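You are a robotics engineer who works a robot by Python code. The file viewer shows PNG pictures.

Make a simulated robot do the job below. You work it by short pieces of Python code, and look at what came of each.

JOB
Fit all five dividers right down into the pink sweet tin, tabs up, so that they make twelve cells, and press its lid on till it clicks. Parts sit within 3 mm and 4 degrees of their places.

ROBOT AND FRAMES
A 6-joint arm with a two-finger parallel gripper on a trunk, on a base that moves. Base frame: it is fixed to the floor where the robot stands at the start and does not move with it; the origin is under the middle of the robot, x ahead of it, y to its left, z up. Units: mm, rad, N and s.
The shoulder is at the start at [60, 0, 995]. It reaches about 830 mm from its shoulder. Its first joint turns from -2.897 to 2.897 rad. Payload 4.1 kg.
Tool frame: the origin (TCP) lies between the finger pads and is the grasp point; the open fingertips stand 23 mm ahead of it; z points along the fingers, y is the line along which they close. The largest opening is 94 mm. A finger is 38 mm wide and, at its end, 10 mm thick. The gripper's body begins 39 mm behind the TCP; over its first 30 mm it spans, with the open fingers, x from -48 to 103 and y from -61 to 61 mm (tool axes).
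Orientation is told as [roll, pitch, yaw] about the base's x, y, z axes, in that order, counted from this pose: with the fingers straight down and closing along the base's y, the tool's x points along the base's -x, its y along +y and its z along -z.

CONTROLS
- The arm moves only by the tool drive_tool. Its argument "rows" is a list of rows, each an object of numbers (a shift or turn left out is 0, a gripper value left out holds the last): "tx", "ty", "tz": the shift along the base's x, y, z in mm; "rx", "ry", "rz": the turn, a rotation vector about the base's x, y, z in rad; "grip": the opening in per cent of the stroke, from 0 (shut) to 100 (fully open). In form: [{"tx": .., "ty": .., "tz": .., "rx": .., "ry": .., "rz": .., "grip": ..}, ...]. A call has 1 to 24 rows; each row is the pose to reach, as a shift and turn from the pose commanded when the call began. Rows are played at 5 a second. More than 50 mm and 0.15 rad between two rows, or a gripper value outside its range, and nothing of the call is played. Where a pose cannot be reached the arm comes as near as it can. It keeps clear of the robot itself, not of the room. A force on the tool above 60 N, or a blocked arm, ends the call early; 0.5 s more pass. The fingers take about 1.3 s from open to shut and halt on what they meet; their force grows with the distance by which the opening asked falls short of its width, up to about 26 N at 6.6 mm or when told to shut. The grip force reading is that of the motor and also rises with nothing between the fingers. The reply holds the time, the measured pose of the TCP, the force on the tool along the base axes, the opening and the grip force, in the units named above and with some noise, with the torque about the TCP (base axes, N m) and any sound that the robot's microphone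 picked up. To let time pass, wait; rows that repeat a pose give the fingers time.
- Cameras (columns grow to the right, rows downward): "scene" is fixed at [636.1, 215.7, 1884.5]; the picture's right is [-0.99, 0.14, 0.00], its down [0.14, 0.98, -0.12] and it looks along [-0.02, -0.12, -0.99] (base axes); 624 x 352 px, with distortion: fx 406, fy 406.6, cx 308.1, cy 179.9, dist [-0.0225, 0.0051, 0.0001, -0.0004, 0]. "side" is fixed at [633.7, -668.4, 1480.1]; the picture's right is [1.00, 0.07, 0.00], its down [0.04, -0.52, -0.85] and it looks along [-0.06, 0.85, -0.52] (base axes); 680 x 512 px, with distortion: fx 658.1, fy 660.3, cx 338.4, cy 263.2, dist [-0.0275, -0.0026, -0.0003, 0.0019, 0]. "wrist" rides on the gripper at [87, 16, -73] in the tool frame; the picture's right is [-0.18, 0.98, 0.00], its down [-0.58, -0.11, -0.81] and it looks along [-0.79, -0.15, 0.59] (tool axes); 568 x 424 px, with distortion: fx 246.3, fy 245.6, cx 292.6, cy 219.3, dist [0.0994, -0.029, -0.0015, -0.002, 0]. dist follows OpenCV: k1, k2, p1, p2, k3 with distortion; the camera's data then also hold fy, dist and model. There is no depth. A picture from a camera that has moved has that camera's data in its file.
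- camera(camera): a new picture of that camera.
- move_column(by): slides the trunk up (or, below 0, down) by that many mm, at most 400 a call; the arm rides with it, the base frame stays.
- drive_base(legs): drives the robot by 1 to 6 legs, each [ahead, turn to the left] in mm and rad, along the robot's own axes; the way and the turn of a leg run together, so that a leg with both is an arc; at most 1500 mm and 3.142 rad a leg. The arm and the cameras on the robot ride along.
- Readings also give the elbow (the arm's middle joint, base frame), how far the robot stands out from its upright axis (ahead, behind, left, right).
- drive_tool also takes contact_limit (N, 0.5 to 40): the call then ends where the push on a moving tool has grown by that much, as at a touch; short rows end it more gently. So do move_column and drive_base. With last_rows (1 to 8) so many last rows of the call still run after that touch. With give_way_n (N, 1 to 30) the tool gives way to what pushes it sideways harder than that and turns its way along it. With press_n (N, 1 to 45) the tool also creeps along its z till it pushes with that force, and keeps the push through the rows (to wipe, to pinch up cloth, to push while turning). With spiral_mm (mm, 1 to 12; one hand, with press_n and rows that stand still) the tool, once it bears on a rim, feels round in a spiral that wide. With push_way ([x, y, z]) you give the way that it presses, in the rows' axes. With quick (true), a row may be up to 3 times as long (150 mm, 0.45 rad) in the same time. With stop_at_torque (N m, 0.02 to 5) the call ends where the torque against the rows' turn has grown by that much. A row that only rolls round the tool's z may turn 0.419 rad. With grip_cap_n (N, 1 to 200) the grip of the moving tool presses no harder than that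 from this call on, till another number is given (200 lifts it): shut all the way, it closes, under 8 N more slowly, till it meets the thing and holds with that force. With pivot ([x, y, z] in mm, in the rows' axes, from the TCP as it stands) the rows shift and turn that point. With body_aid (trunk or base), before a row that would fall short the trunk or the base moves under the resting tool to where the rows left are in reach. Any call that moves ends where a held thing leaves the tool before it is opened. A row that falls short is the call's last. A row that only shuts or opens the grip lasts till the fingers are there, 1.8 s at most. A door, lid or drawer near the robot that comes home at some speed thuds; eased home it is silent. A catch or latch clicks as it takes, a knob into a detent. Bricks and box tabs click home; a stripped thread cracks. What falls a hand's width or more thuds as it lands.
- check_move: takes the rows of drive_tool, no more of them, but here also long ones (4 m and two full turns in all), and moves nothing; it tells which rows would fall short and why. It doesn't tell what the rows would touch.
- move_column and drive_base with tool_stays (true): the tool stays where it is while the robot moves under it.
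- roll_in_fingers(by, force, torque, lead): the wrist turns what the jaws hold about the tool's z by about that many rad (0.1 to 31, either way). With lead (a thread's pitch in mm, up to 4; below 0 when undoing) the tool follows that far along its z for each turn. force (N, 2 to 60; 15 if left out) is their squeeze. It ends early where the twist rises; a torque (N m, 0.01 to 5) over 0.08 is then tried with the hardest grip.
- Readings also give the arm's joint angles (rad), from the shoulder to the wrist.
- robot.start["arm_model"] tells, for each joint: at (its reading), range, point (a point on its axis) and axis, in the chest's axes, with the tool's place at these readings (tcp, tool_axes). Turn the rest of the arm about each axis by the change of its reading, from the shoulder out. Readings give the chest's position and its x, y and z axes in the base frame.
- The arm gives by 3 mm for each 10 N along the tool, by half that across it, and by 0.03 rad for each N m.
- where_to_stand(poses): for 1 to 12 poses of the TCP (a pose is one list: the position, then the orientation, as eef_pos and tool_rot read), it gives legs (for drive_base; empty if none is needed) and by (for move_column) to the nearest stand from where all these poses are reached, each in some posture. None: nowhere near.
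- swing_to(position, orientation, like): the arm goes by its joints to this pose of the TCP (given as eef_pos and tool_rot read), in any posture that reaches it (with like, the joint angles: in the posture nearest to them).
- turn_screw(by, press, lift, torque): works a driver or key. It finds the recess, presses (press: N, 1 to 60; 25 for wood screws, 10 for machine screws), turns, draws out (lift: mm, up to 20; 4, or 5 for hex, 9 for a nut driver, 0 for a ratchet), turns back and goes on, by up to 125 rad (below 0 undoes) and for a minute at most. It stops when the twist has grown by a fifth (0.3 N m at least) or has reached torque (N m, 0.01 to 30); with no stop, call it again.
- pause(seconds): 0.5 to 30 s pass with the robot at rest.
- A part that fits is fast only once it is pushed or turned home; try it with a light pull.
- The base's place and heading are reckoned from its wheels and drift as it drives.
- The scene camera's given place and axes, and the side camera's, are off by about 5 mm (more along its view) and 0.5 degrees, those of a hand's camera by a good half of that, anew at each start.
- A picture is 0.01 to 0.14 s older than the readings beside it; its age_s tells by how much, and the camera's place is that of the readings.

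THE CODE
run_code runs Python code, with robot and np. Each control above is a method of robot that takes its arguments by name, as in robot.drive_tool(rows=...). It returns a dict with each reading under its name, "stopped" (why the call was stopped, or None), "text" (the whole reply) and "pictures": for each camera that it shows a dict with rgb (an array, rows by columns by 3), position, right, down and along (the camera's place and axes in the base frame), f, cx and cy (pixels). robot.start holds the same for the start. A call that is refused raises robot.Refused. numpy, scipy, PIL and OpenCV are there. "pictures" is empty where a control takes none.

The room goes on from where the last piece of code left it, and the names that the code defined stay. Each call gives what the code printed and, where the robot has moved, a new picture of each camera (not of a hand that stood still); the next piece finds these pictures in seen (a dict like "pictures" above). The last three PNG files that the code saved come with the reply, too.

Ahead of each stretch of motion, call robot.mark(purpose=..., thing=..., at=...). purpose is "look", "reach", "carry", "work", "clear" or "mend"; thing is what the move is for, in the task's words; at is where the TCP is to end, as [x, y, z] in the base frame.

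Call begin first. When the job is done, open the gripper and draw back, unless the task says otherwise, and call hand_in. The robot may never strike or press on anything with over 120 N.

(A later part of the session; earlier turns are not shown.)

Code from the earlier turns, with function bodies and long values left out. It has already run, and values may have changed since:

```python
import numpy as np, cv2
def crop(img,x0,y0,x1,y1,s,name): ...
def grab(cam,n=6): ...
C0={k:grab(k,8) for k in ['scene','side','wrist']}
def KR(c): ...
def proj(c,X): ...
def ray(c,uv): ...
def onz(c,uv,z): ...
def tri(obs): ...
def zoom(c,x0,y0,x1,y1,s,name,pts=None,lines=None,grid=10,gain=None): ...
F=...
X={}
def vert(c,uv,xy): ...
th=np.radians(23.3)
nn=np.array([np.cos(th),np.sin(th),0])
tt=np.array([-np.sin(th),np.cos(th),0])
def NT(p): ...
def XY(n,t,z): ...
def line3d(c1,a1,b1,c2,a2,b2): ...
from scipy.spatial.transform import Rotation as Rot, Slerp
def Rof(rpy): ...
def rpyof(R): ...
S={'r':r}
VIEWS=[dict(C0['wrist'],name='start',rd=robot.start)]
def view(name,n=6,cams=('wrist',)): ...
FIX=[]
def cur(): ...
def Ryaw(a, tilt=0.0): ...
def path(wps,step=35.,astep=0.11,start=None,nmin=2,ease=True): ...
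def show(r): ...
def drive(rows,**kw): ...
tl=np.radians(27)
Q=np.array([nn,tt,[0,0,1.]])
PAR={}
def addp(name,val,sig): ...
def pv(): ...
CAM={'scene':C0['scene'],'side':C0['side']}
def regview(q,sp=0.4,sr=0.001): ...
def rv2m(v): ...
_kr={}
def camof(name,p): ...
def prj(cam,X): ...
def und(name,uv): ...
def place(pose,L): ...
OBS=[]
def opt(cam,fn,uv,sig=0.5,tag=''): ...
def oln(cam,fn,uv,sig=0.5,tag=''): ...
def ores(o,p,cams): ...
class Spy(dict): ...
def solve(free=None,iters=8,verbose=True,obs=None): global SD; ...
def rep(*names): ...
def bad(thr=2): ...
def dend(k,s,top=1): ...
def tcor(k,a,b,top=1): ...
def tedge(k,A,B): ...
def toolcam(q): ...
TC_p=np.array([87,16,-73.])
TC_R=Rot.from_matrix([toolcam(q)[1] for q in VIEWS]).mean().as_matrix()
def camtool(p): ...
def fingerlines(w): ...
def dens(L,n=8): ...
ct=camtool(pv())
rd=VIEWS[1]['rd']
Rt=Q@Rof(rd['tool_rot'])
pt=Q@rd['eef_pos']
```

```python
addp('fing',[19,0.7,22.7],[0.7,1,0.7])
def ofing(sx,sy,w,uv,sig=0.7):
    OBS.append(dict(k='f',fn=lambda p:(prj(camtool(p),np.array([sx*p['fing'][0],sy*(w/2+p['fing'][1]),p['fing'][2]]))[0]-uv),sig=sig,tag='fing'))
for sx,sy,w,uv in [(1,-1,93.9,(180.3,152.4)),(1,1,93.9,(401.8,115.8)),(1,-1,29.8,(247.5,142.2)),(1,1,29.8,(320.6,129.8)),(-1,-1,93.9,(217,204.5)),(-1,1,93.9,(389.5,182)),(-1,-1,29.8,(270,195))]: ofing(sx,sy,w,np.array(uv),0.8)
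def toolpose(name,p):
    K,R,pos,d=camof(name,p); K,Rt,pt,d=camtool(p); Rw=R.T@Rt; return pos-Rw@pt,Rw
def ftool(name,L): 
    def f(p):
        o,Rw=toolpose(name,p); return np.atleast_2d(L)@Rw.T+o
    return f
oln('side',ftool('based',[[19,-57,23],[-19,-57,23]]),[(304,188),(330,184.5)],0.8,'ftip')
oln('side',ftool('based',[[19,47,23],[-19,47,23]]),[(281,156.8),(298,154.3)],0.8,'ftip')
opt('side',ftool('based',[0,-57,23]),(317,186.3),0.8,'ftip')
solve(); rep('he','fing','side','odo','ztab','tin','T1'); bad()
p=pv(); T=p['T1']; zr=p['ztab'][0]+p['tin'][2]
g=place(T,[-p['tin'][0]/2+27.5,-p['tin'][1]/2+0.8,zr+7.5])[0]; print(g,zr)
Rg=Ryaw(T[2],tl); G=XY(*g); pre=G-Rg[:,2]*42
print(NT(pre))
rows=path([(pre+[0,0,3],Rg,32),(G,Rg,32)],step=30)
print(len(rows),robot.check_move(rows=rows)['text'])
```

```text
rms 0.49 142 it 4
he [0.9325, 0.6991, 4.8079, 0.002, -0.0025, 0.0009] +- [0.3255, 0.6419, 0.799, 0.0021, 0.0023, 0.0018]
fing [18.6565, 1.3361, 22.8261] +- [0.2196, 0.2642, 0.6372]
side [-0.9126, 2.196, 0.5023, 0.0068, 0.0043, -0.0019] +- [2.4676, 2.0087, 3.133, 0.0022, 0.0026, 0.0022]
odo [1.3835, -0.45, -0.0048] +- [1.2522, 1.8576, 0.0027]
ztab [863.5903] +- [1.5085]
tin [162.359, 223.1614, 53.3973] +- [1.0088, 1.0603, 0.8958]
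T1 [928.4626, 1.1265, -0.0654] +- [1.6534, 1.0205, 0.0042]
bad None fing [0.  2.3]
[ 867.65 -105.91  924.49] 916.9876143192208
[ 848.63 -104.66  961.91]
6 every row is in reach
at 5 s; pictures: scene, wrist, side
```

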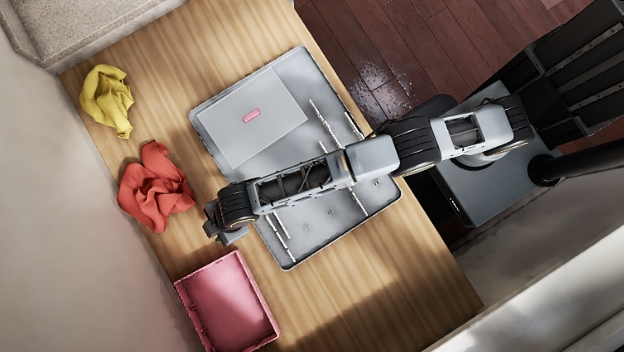

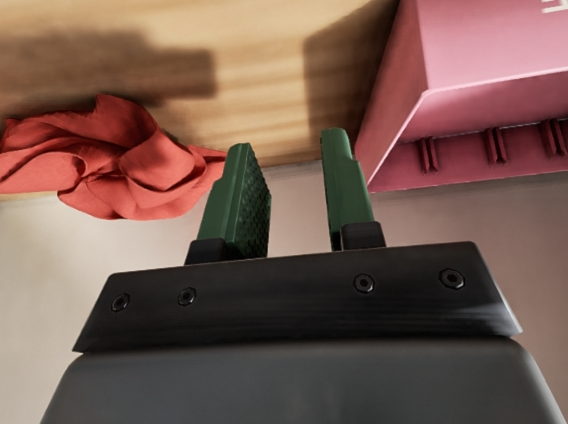

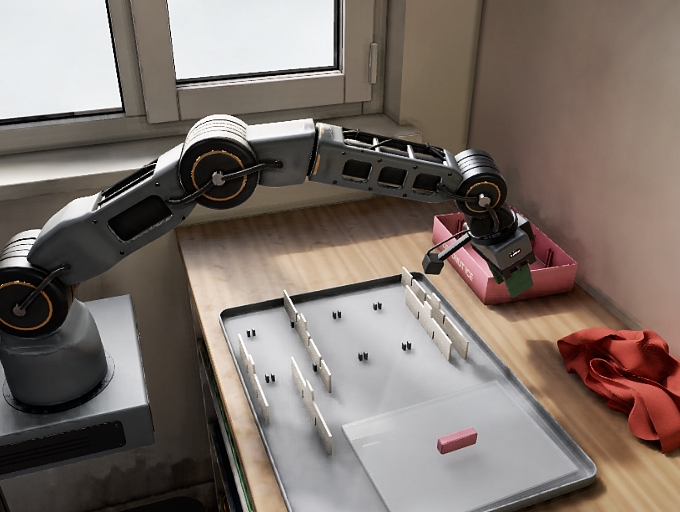

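```python
robot.mark(purpose='reach',thing='pink sweet tin',at=G.tolist())
r=drive(path([(pre,Rg,32)],step=25))
V=view('tin_pre2',cams=('wrist','side','scene')); w=V['wrist']; regview(w)
print(toolcam(w)[0],Rot.from_matrix(toolcam(w)[1]).as_rotvec().round(4).tolist())
def tinlines(k,p):
    c=[(-1,-1),(1,-1),(1,1),(-1,1),(-1,-1)]
    return [np.concatenate([tcor(k,a,b,t)(p) for a,b in c]) for t in (1,0)]+[np.r_[tcor(k,a,b,0)(p),tcor(k,a,b,1)(p)] for a,b in c[:4]]
def ov(name,Ls,p=None):
    cam=camof(name,p or pv()); out=[]
    for L in Ls:
        D=dens(np.array(L),12); Y=(D-cam[2])@cam[1].T; ok=(Y[:,2]>5)&(np.hypot(Y[:,0],Y[:,1])/np.maximum(Y[:,2],1e-3)<1.6)
        seg=[]
        for x,o in zip(D,ok):
            if o: seg.append(x)
            else:
                if len(seg)>1: out.append(prj(cam,np.array(seg)))
                seg=[]
        if len(seg)>1: out.append(prj(cam,np.array(seg)))
    return out
zoom(w,150,0,568,300,3,'a.png',lines=ov('tin_pre2',tinlines('T1',pv())),grid=20)
```

```text
t 6.2 NT [ 847.62 -105.69  963.  ] rpy [0.0, -0.476, -0.0647] F [-0.05  0.13  0.  ] T [-0.02  0.03 -0.02] w 29.8 gf 0.1 stop None
    joint angles: [0.124, 0.871, 0.0, 0.951, 0.04, 0.843, -0.084] | joints allow a turn about the tool's z of: [2.967, -2.793]
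[ 87.64  18.38 -72.86] [0.6802, 0.8153, -1.6111]
at 6 s; pictures: scene, wrist, side, a.png
```

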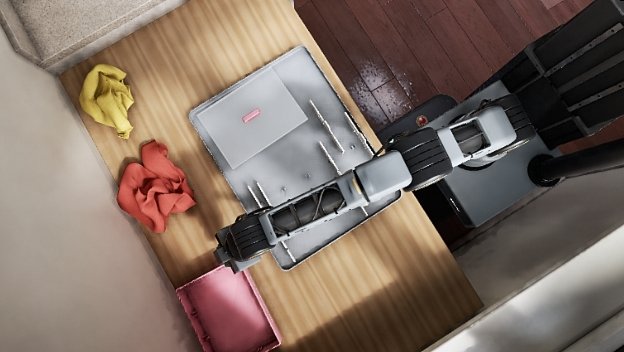

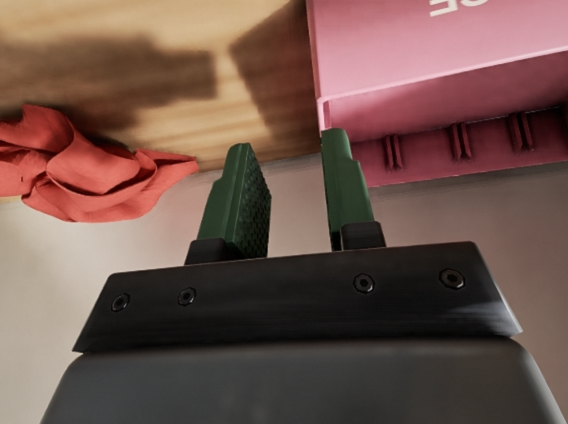

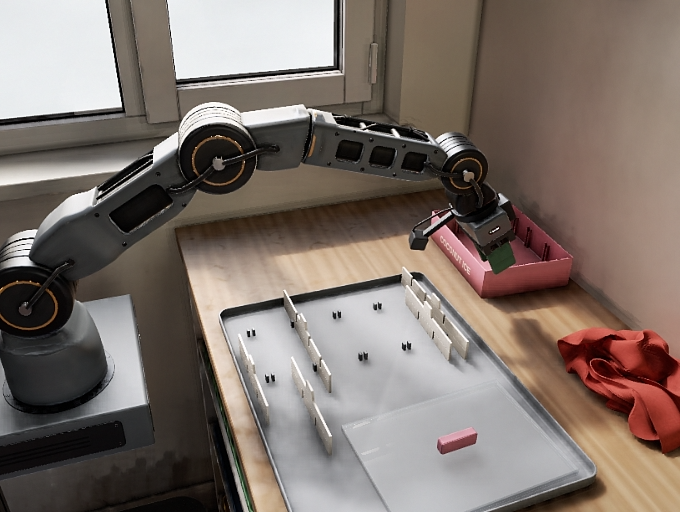

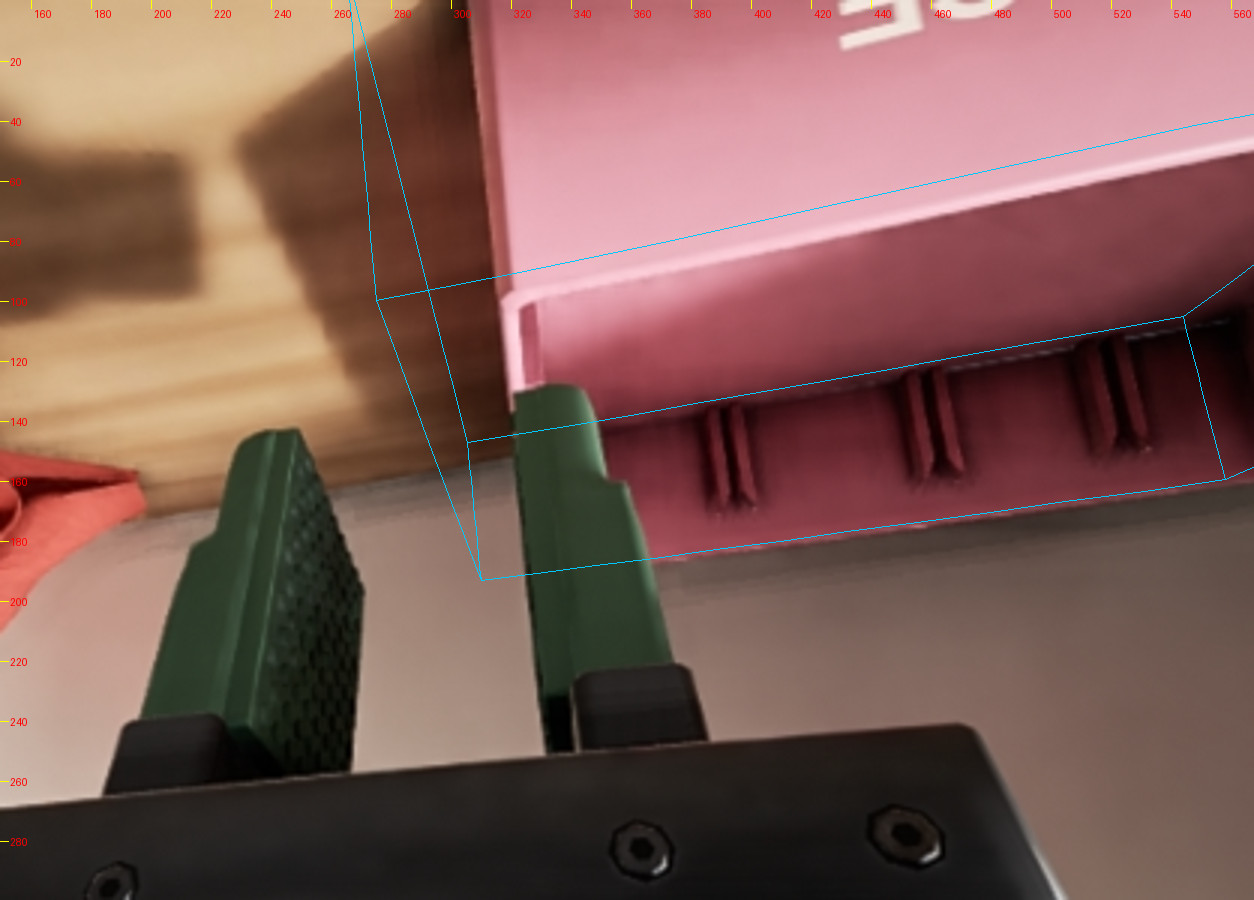

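```python
r=robot.pause(seconds=1.0); S['r']=r; show(r)
V2=view('tin_pre3',cams=('wrist','side','scene')); w2=V2['wrist']; regview(w2)
print(toolcam(w2)[0],Rot.from_matrix(toolcam(w2)[1]).as_rotvec().round(4).tolist())
print(w['position'],w2['position'],w['along'].tolist(),w2['along'].tolist())
for c in V: print(c,np.abs(V[c]['rgb'].astype(int)-V2[c]['rgb']).max(),np.abs(V[c]['rgb'].astype(int)-V2[c]['rgb']).mean())
zoom(w2,290,0,568,200,5,'a.png')
zoom(V2['side'],400,180,620,330,6,'b.png')
zoom(V2['scene'],160,240,300,352,9,'c.png')
```

```text
t 7.2 NT [ 847.53 -105.65  963.  ] rpy [0.002, -0.476, -0.0647] F [ 0.43 -0.51 -0.5 ] T [-0.02 -0.    0.01] w 29.8 gf 0.0 stop None
    mean force: [0.15, -0.05, 0.12] | joint angles: [0.126, 0.871, 0.0, 0.951, 0.042, 0.843, -0.086]
[ 87.61  18.31 -72.81] [0.6791, 0.816, -1.61]
[709.3 218.2 987.6] [709.3 218.  987.6] [0.9686, 0.1892, -0.1617] [0.9684, 0.1898, -0.1619]
wrist 38 0.7587197714589423
side 221 2.0234547334558823
scene 126 0.868082871989122
at 7 s; pictures: scene, wrist, side, a.png, b.png, c.png
```

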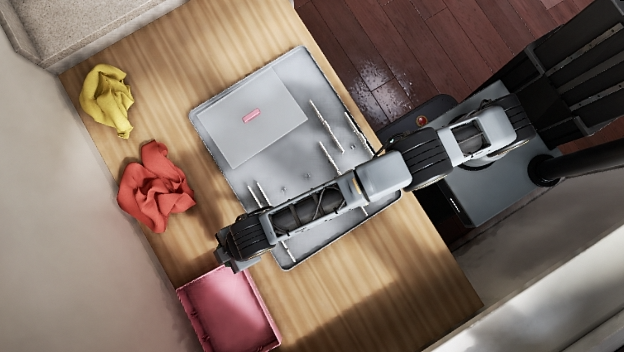

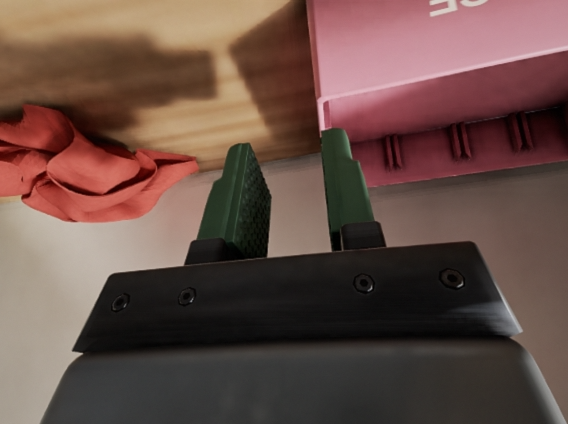

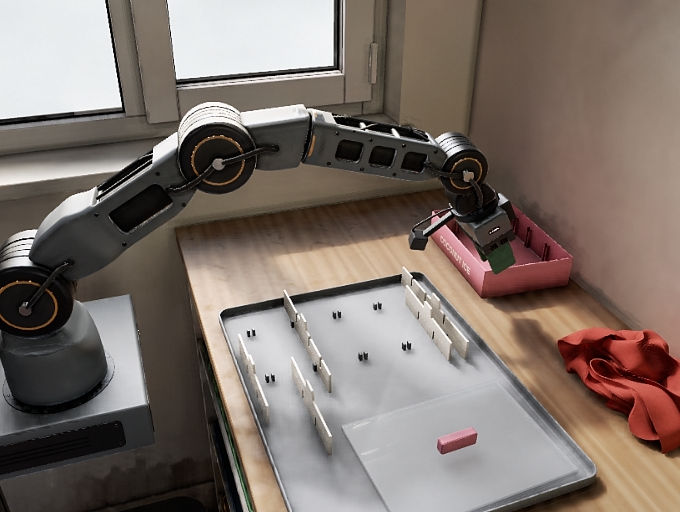

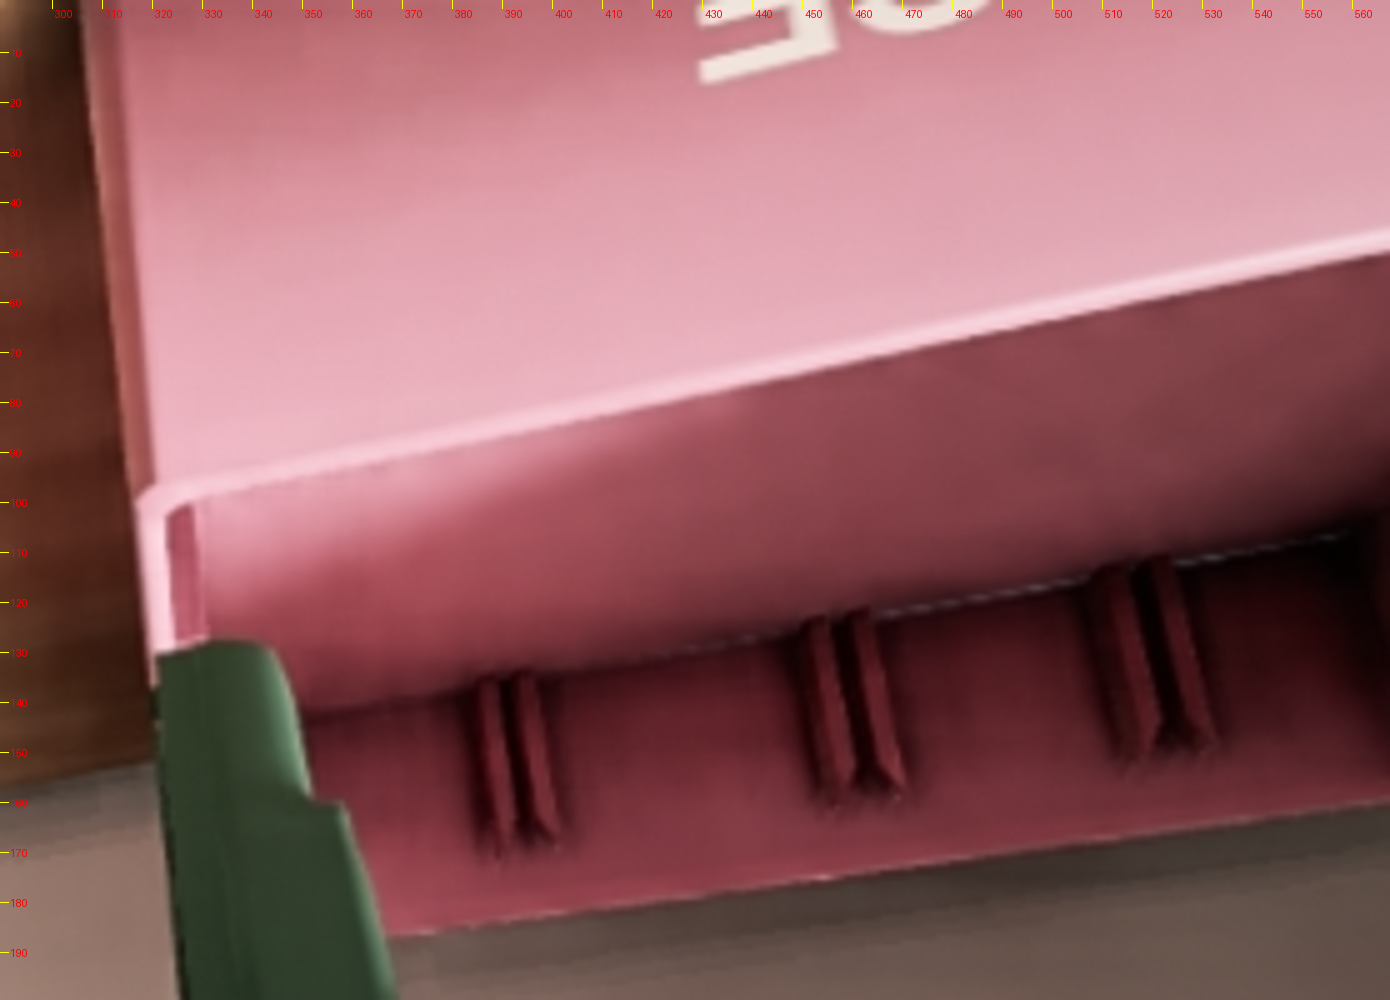

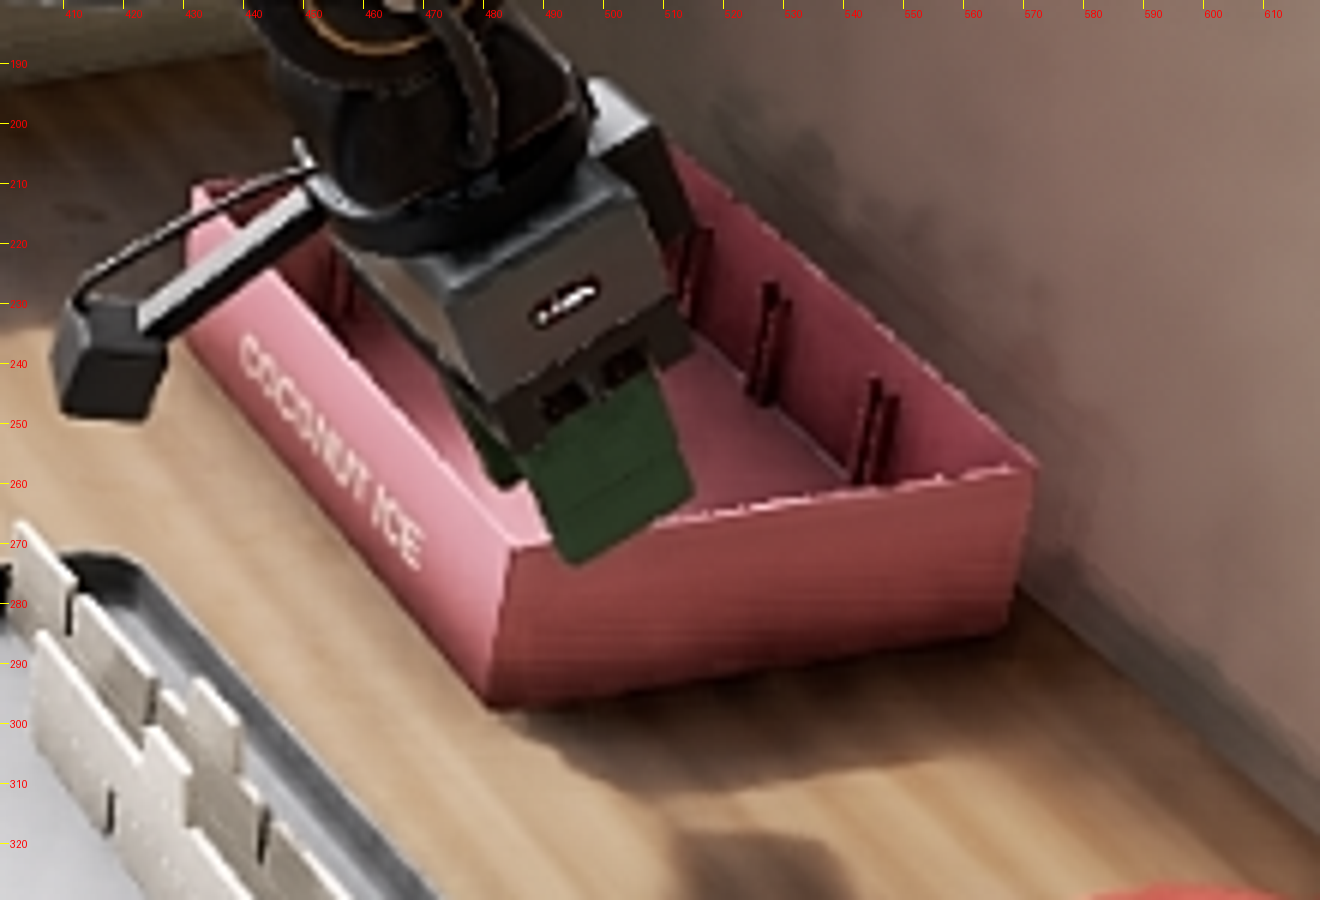

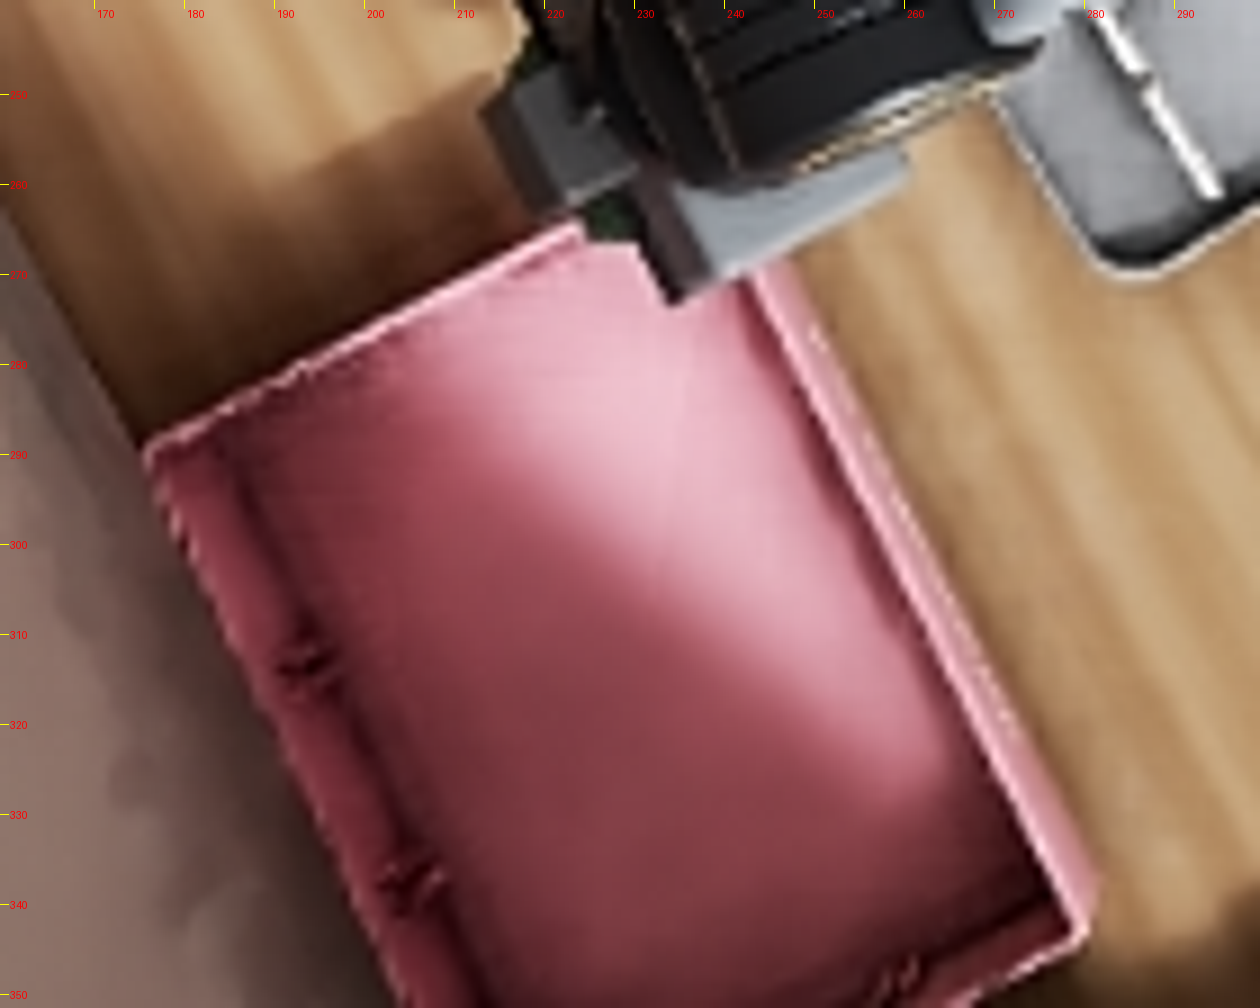

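```python
AM=robot.start['arm_model']
def FK(q):
    T=np.eye(4)
    for a,qq,pt,ax in zip(AM['at'],q,AM['point'],AM['axis']):
        if np.linalg.norm(ax)<.5: continue
        R=rv2m(np.array(ax)/np.linalg.norm(ax)*(qq-a)); M=np.eye(4); M[:3,:3]=R; M[:3,3]=np.array(pt)-R@pt; T=T@M
    return T[:3,:3]@AM['tcp']+T[:3,3],T[:3,:3]@np.array(AM['tool_axes']).T
def camtcp(q):
    K,Rc,pos,d=KR(q); Rw=Rc.T@TC_R; return pos-Rw@TC_p,Rw
def cmp(q):
    rd=q['rd']; f,Rf=FK(rd['joint angles']); Ca=np.array(rd['chest axes']).T
    c,Rw=camtcp(q); e=lambda R:(rpyof(R)-[0,0,th]).round(4).tolist()
    print(q['name'],'eef',NT(rd['eef_pos']),'cam',NT(c),'fk',NT(Ca@f+rd['chest position']),'chest',NT(rd['chest position']),round(np.arctan2(Ca[1,0],Ca[0,0])-th,4),rd['robot x, y, heading'])
    print('      ',e(Rof(rd['tool_rot'])),e(Rw),e(Ca@Rf))
for q in VIEWS: cmp(q)
addp('T2',[933,20,-.085],[20,20,.1])
for (a,b),uv in {(-1,-1):(484.5,270.5),(1,-1):(572.5,256.8),(-1,1):(431,210)}.items(): opt('side',tcor('T2',a,b),uv,0.7,'T2')
for (a,b),uv in {(1,-1):(175,289.7),(-1,1):(280,343.7)}.items(): opt('scene',tcor('T2',a,b),uv,0.7,'T2')
oln('tin_pre3',tedge('T2',(-1,-1,1),(-1,1,1)),[(330,93.7),(450,69.5),(565,45.7)],0.5,'nearrim')
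oln('tin_pre3',tedge('T2',(1,-1,1),(1,1,1)),[(372,186.3),(453,175.2),(560,160.3)],0.5,'farrim')
oln('tin_pre3',tedge('T2',(-1,-1,1),(1,-1,1)),[(317,102),(319.8,130)],0.7,'rightrim')
oln('tin_pre3',tedge('T2',(-1,-1,0),(-1,-1,1)),[(306.3,2),(311,50),(316,95)],1.0,'rightedge')
solve(); rep('he','side','ztab','tin','T2'); bad()
p=pv(); T=p['T2']; zr=p['ztab'][0]+p['tin'][2]
g=place(T,[-p['tin'][0]/2+27.5,-p['tin'][1]/2+1,zr+7.5])[0]; print(g,zr)
```

```text
start eef [ 346.75 -254.4  1173.2 ] cam [ 346.85 -254.18 1173.12] fk [ 345.77 -255.03 1173.6 ] chest [ -0.62  -0.17 995.4 ] -0.4067 [-2.2, -1.0, -0.0]
       [0.0, -0.002, -0.4067] [-0.0006, -0.0012, -0.4057] [-0.0001, -0.0005, -0.4067]
based eef [ 531.13 -121.82 1174.  ] cam [ 532.8  -122.01 1174.02] fk [ 533.43 -122.64 1173.04] chest [114.73 -24.59 994.8 ] -0.0023 [114.8, 23.6, 0.406]
       [0.001, -0.001, -0.0007] [0.0002, -0.0003, -0.0029] [-0.0001, -0.0006, -0.0023]
tin_pre eef [ 839.87 -165.4   958.2 ] cam [ 839.62 -165.14  959.16] fk [ 840.32 -166.18  957.79] chest [114.64 -24.55 994.9 ] -0.002 [114.6, 23.6, 0.406]
       [-0.003, -0.465, -0.0037] [-0.0023, -0.4665, -0.0022] [-0.0007, -0.4645, -0.0038]
tin_pre2 eef [ 847.62 -105.69  963.  ] cam [ 847.37 -103.09  962.8 ] fk [ 848.61 -104.91  962.38] chest [114.69 -24.68 994.8 ] -0.002 [114.6, 23.6, 0.406]
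       [0.0, -0.476, -0.0647] [0.0002, -0.478, -0.063] [0.0002, -0.4777, -0.0615]
tin_pre3 eef [ 847.53 -105.65  963.  ] cam [ 847.3  -103.2   962.77] fk [ 848.44 -105.87  962.4 ] chest [114.64 -24.55 994.8 ] -0.002 [114.6, 23.6, 0.406]
       [0.002, -0.476, -0.0647] [0.0006, -0.4778, -0.0626] [0.0013, -0.4779, -0.0627]
rms 0.51 163 it 2
he [0.9087, 0.6338, 4.8391, 0.0016, -0.0023, 0.0007] +- [0.3014, 0.6351, 0.7939, 0.0019, 0.0021, 0.0017]
side [-1.7205, 1.8723, 0.6167, 0.0064, 0.0053, -0.0018] +- [2.3908, 1.9266, 2.9743, 0.0021, 0.0025, 0.0021]
ztab [863.5529] +- [1.3345]
tin [162.658, 223.2039, 53.4178] +- [0.8939, 0.9684, 0.8729]
T2 [933.6436, 18.4383, -0.0699] +- [1.4145, 0.754, 0.0047]
[872.22 -88.13 924.47] 916.9707328354153
at 7 s; pictures: none, as the robot has not moved
```

```python
def cur():
    q=robot.camera(camera='wrist')['pictures']['wrist']; return camtcp(q)
def where():
    p,R=cur(); print('cam TCP',NT(p),(rpyof(R)-[0,0,th]).round(4).tolist())
Rg=Ryaw(T[2],tl); G=XY(*g); pre=G-Rg[:,2]*30
robot.mark(purpose='reach',thing='pink sweet tin',at=G.tolist())
rows=path([(pre,Rg,32),(G,Rg,32)],step=14)
print(len(rows),robot.check_move(rows=rows)['text'])
r=drive(rows); where()
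w=view('tin_at'); regview(w)
zoom(w,150,0,568,300,3,'a.png',lines=ov('tin_at',tinlines('T2',pv())),grid=20)
```

```text
6 every row is in reach
t 8.6 NT [871.77 -90.07 924.8 ] rpy [0.005, -0.47, -0.0697] F [-0.71  0.63  0.3 ] T [0.   0.   0.03] w 29.8 gf 0.1 stop None
    joint angles: [0.096, 1.023, 0.0, 0.785, 0.023, 0.866, -0.037] | joints allow a turn about the tool's z of: [2.967, -2.967]
cam TCP [871.92 -89.1  924.17] [0.0056, -0.4703, -0.0717]
at 9 s; pictures: scene, wrist, side, a.png
```

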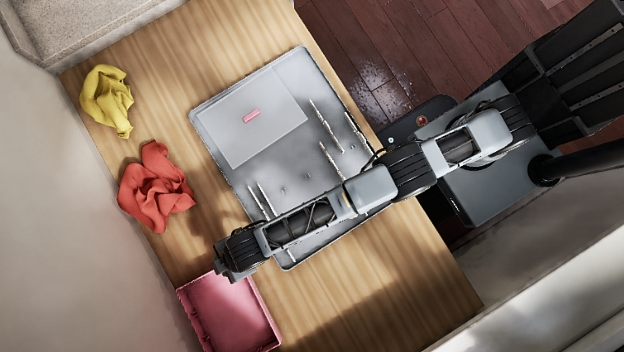

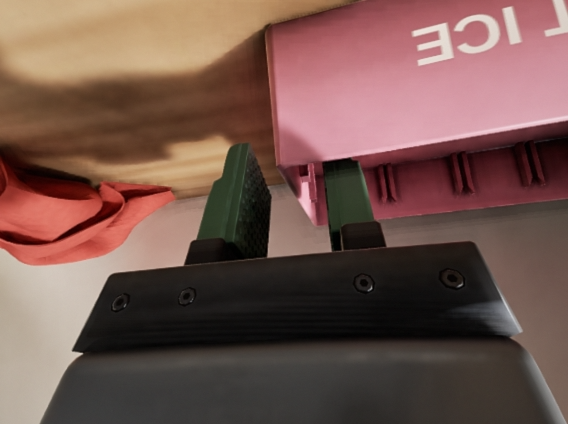

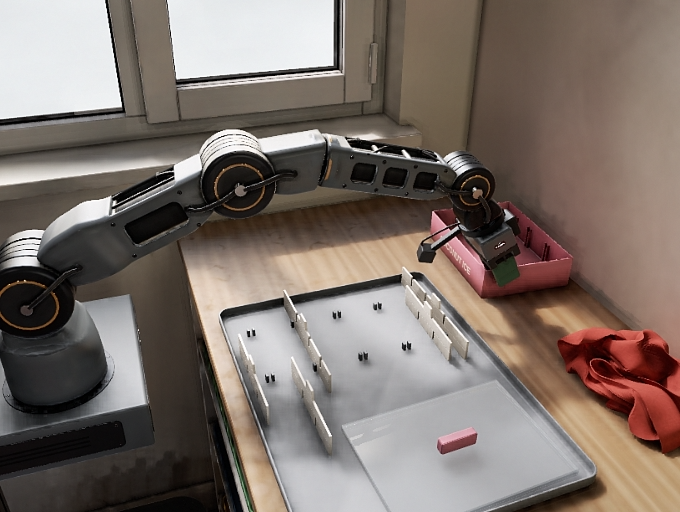

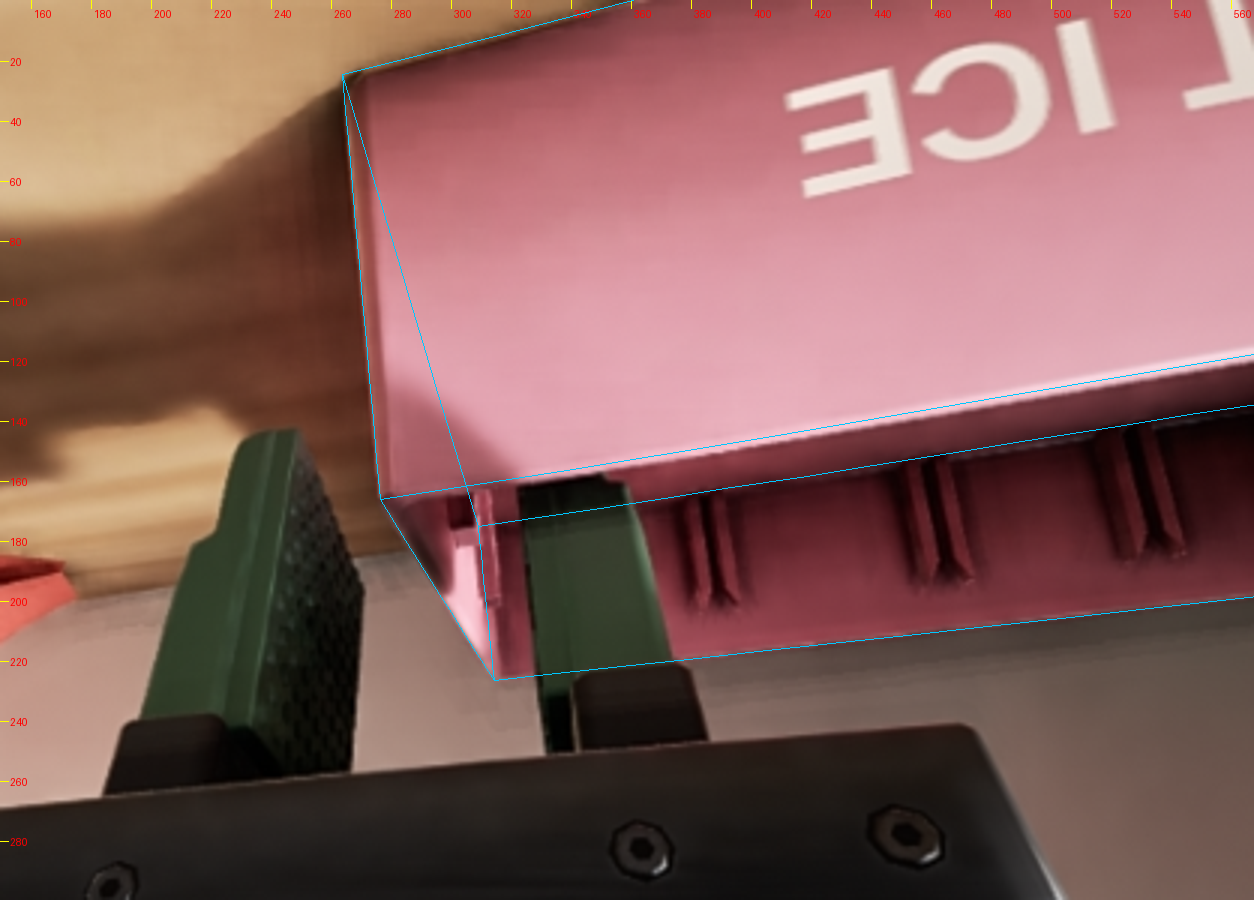

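```python
r=drive([{'ty':0.5,'grip':0}]); where()
w=view('tin_grip'); regview(w)
zoom(w,150,0,568,300,3,'a.png',lines=ov('tin_grip',tinlines('T2',pv())),grid=20)
```

```text
t 9.6 NT [872.55 -88.77 923.8 ] rpy [0.002, -0.469, -0.0717] F [ 0.3  -0.57  0.2 ] T [-0.1  -0.02  0.01] w 3.0 gf 26.4 stop None
    joint angles: [0.094, 1.026, 0.0, 0.78, 0.017, 0.867, -0.035] | joints allow a turn about the tool's z of: [2.967, -2.967]
cam TCP [873.09 -88.54 924.27] [0.0011, -0.4679, -0.0688]
at 10 s; pictures: scene, wrist, side, a.png
```

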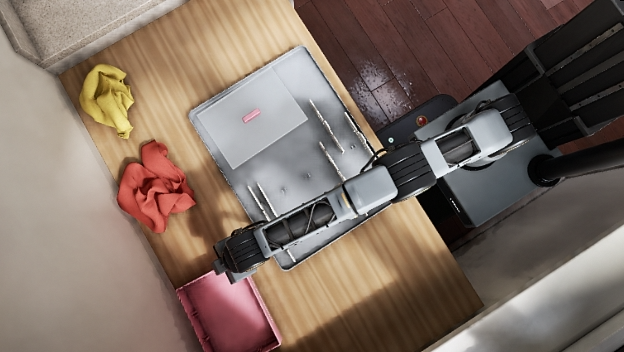

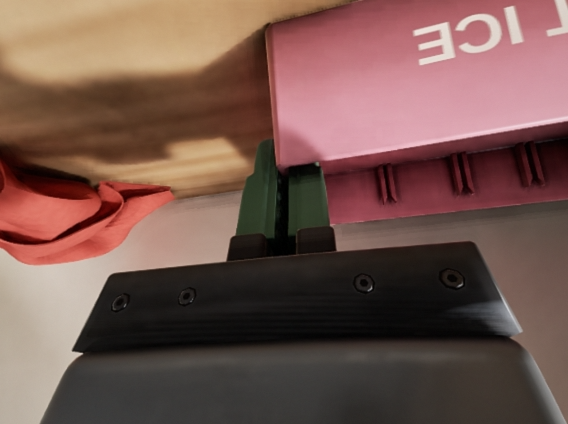

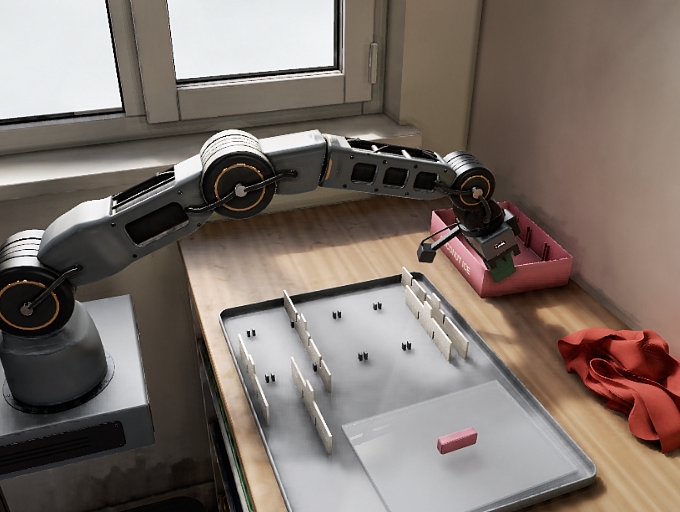

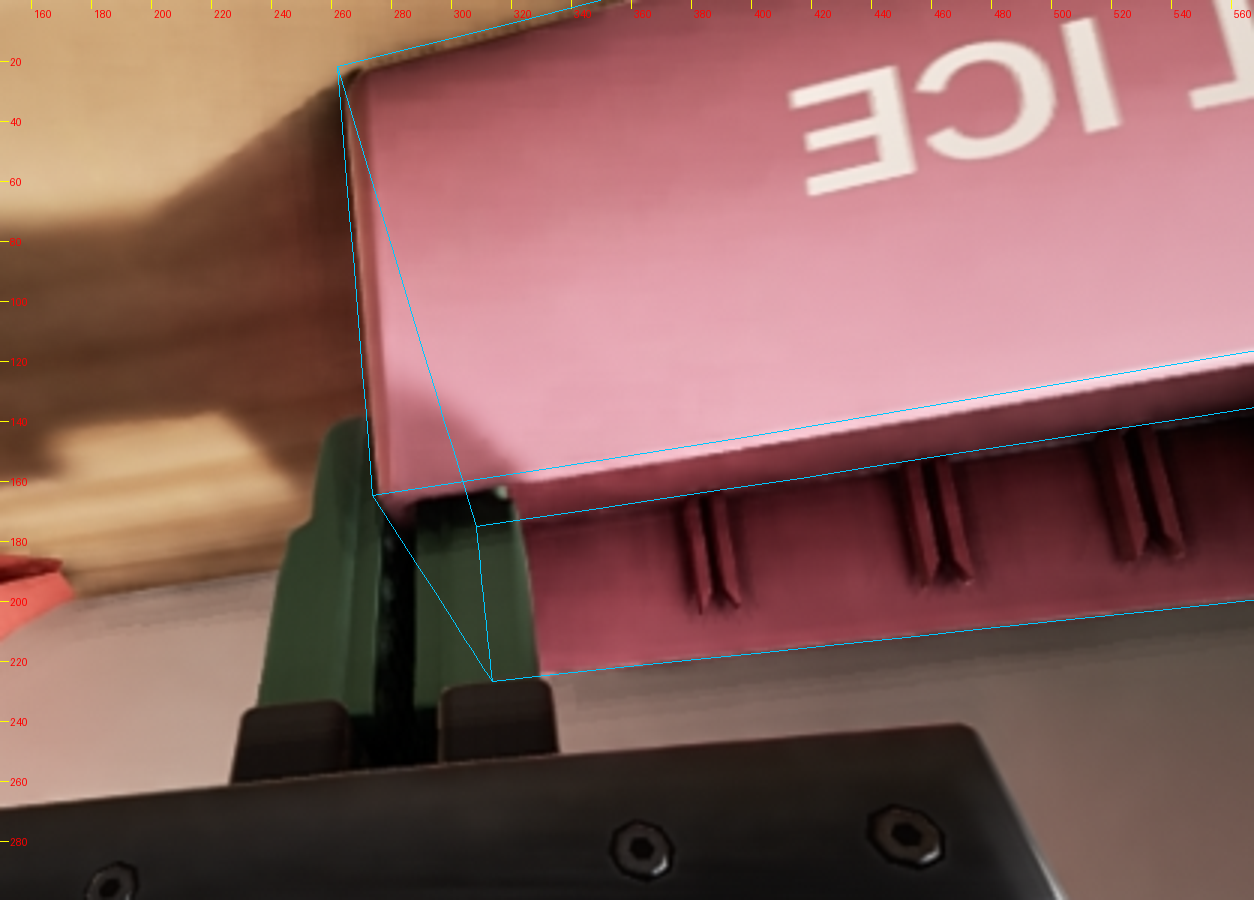

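```python
p0,Rc=cur(); z0=p0[2]
Rend=Rot.from_euler('z',0.0688+0.012).as_matrix()@Rc
Rmid=Rot.from_euler('z',0.045).as_matrix()@Rc
robot.mark(purpose='carry',thing='pink sweet tin',at=XY(546,28,z0).tolist())
rows=path([(XY(866,-45,z0+1.5),Rmid),(XY(845,5,z0+1.5),Rend),(XY(800,27,z0+1.5),Rend),(XY(620,28,z0+1.5),Rend),(XY(546,28,z0),Rend)],step=24)
print(len(rows),robot.check_move(rows=rows)['text'])
r=drive(rows); where()
V=view('tin_moved',cams=('wrist','side','scene')); regview(V['wrist'])
```

```text
19 every row is in reach
t 13.7 NT [546.32  27.99 923.8 ] rpy [0.001, -0.476, 0.0033] F [-0.12 -0.28 -0.1 ] T [-0.04 -0.46 -0.23] w 3.0 gf 25.7 stop None
    joint angles: [-0.176, 0.019, 0.0, 2.384, -0.288, 0.279, 0.429] | joints allow a turn about the tool's z of: [2.618, -3.316]
cam TCP [545.46  27.43 924.39] [0.0007, -0.4789, 0.0033]
at 14 s; pictures: scene, wrist, side
```

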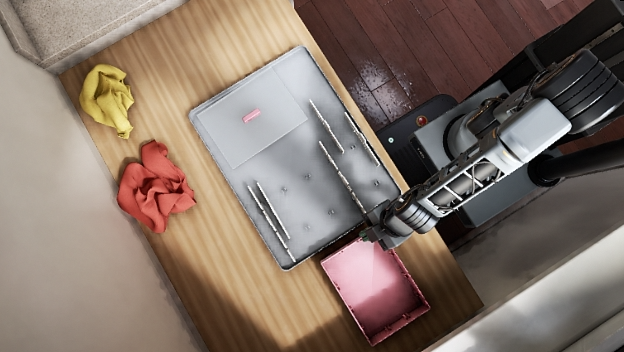

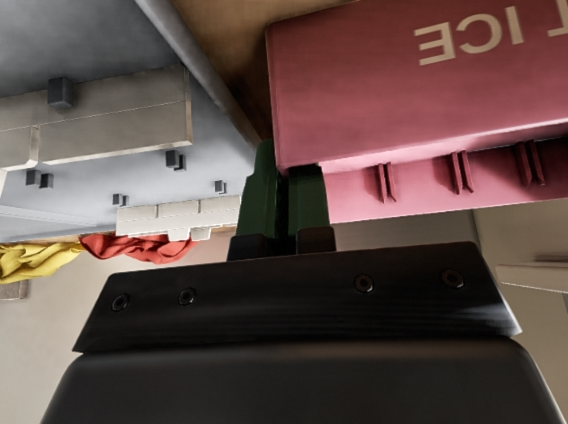

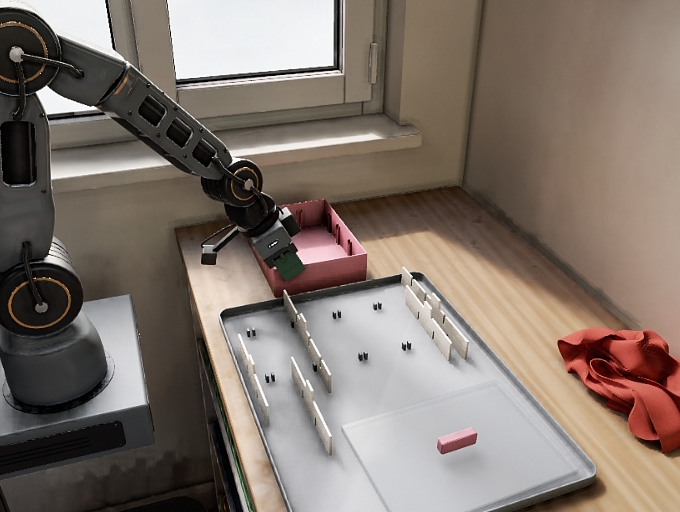

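```python
def rayw(name,uv,p=None):
    K,R,pos,d=camof(name,p or pv()); return pos,und(name,uv)@R
def onplane(name,uv,pose,axis,val):
    # returns local coordinates on the local plane axis=val
    o,v=rayw(name,uv); c,s=np.cos(pose[2]),np.sin(pose[2]); M=np.array([[c,s,0],[-s,c,0],[0,0,1]])
    o=M@(o-[pose[0],pose[1],0]); v=v@M.T
    return o+v*((val-o[axis])/v[:,axis])[:,None]
p=pv()
print('L1 slots',onplane('start',[(400.3,101.8),(440.3,79.8),(497.3,46)],p['L1'],0,-1.7)); print('L1 tab',onplane('start',[(465.3,81.7),(487.2,69.7)],p['L1'],0,0))
print('L2 slots',onplane('based',[(330,148.7),(359.5,143.5)],p['L2'],0,-1.7),onplane('based',[(296.3,161),(331.3,155),(360.8,150)],p['L2'],0,0)); print('L2 tab',onplane('based',[(307.3,164.8),(320.2,163)],p['L2'],0,0))
print('S3 slots',onplane('based',[(287.3,145.2),(317.9,140.3)],p['S3'],0,-1.7)); print('S3 tab',onplane('based',[(295.7,156),(309.3,155)],p['S3'],0,0))
print('S2 slots',onplane('start',[(333.4,115.8),(366.8,95)],p['S2'],0,-1.7)); print('S2 tab',onplane('start',[(345.2,123),(360,114.5)],p['S2'],0,0))
print('S1 slots',onplane('start',[(366.6,45.5),(414.2,11.5)],p['S1'],0,-1.7)); print('S1 tab',onplane('start',[(385.2,49),(405.8,35)],p['S1'],0,0))
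print('ribs',onplane('tin_pre3',[(394,162),(462,153),(522.7,143.5),(390.8,135),(456.5,122),(516.5,111.5)],p['T2'],0,74))
print('ribs',onplane('side',[(463.3,252),(489.3,247)],p['T0'],1,105))
zoom(V['wrist'],0,40,260,260,5,'a.png',gain=(20,220))
zoom(V['wrist'],330,110,568,230,6,'b.png')
```

```text
L1 slots [[ -1.7  -71.33 886.  ]
 [ -1.7  -20.92 887.7 ]
 [ -1.7   40.46 885.28]]
L1 tab [[  0.    -1.97 914.81]
 [  0.    20.   914.51]]
L2 slots [[ -1.7   21.86 884.78]
 [ -1.7   72.03 884.86]] [[  0.   -38.98 900.26]
 [  0.    22.69 899.79]
 [  0.    71.96 899.98]]
L2 tab [[  0.   -19.75 914.66]
 [  0.     2.51 915.38]]
S3 slots [[ -1.7  -26.09 883.83]
 [ -1.7   27.19 882.82]]
S3 tab [[  0.   -11.79 913.16]
 [  0.    10.96 915.43]]
S2 slots [[ -1.7  -26.47 883.15]
 [ -1.7   26.75 883.07]]
S2 tab [[  0.   -11.37 913.77]
 [  0.    11.03 914.21]]
S1 slots [[ -1.7  -26.94 882.32]
 [ -1.7   27.09 884.17]]
S1 tab [[  0.   -11.27 914.21]
 [  0.    10.56 914.96]]
ribs [[ 74.   -40.26 896.94]
 [ 74.    20.63 898.29]
 [ 74.    69.71 898.06]
 [ 74.   -39.58 867.72]
 [ 74.    20.91 866.15]
 [ 74.    70.65 866.28]]
ribs [[-27.04 105.   867.37]
 [ 27.8  105.   867.84]]
at 14 s; pictures: a.png, b.png
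```

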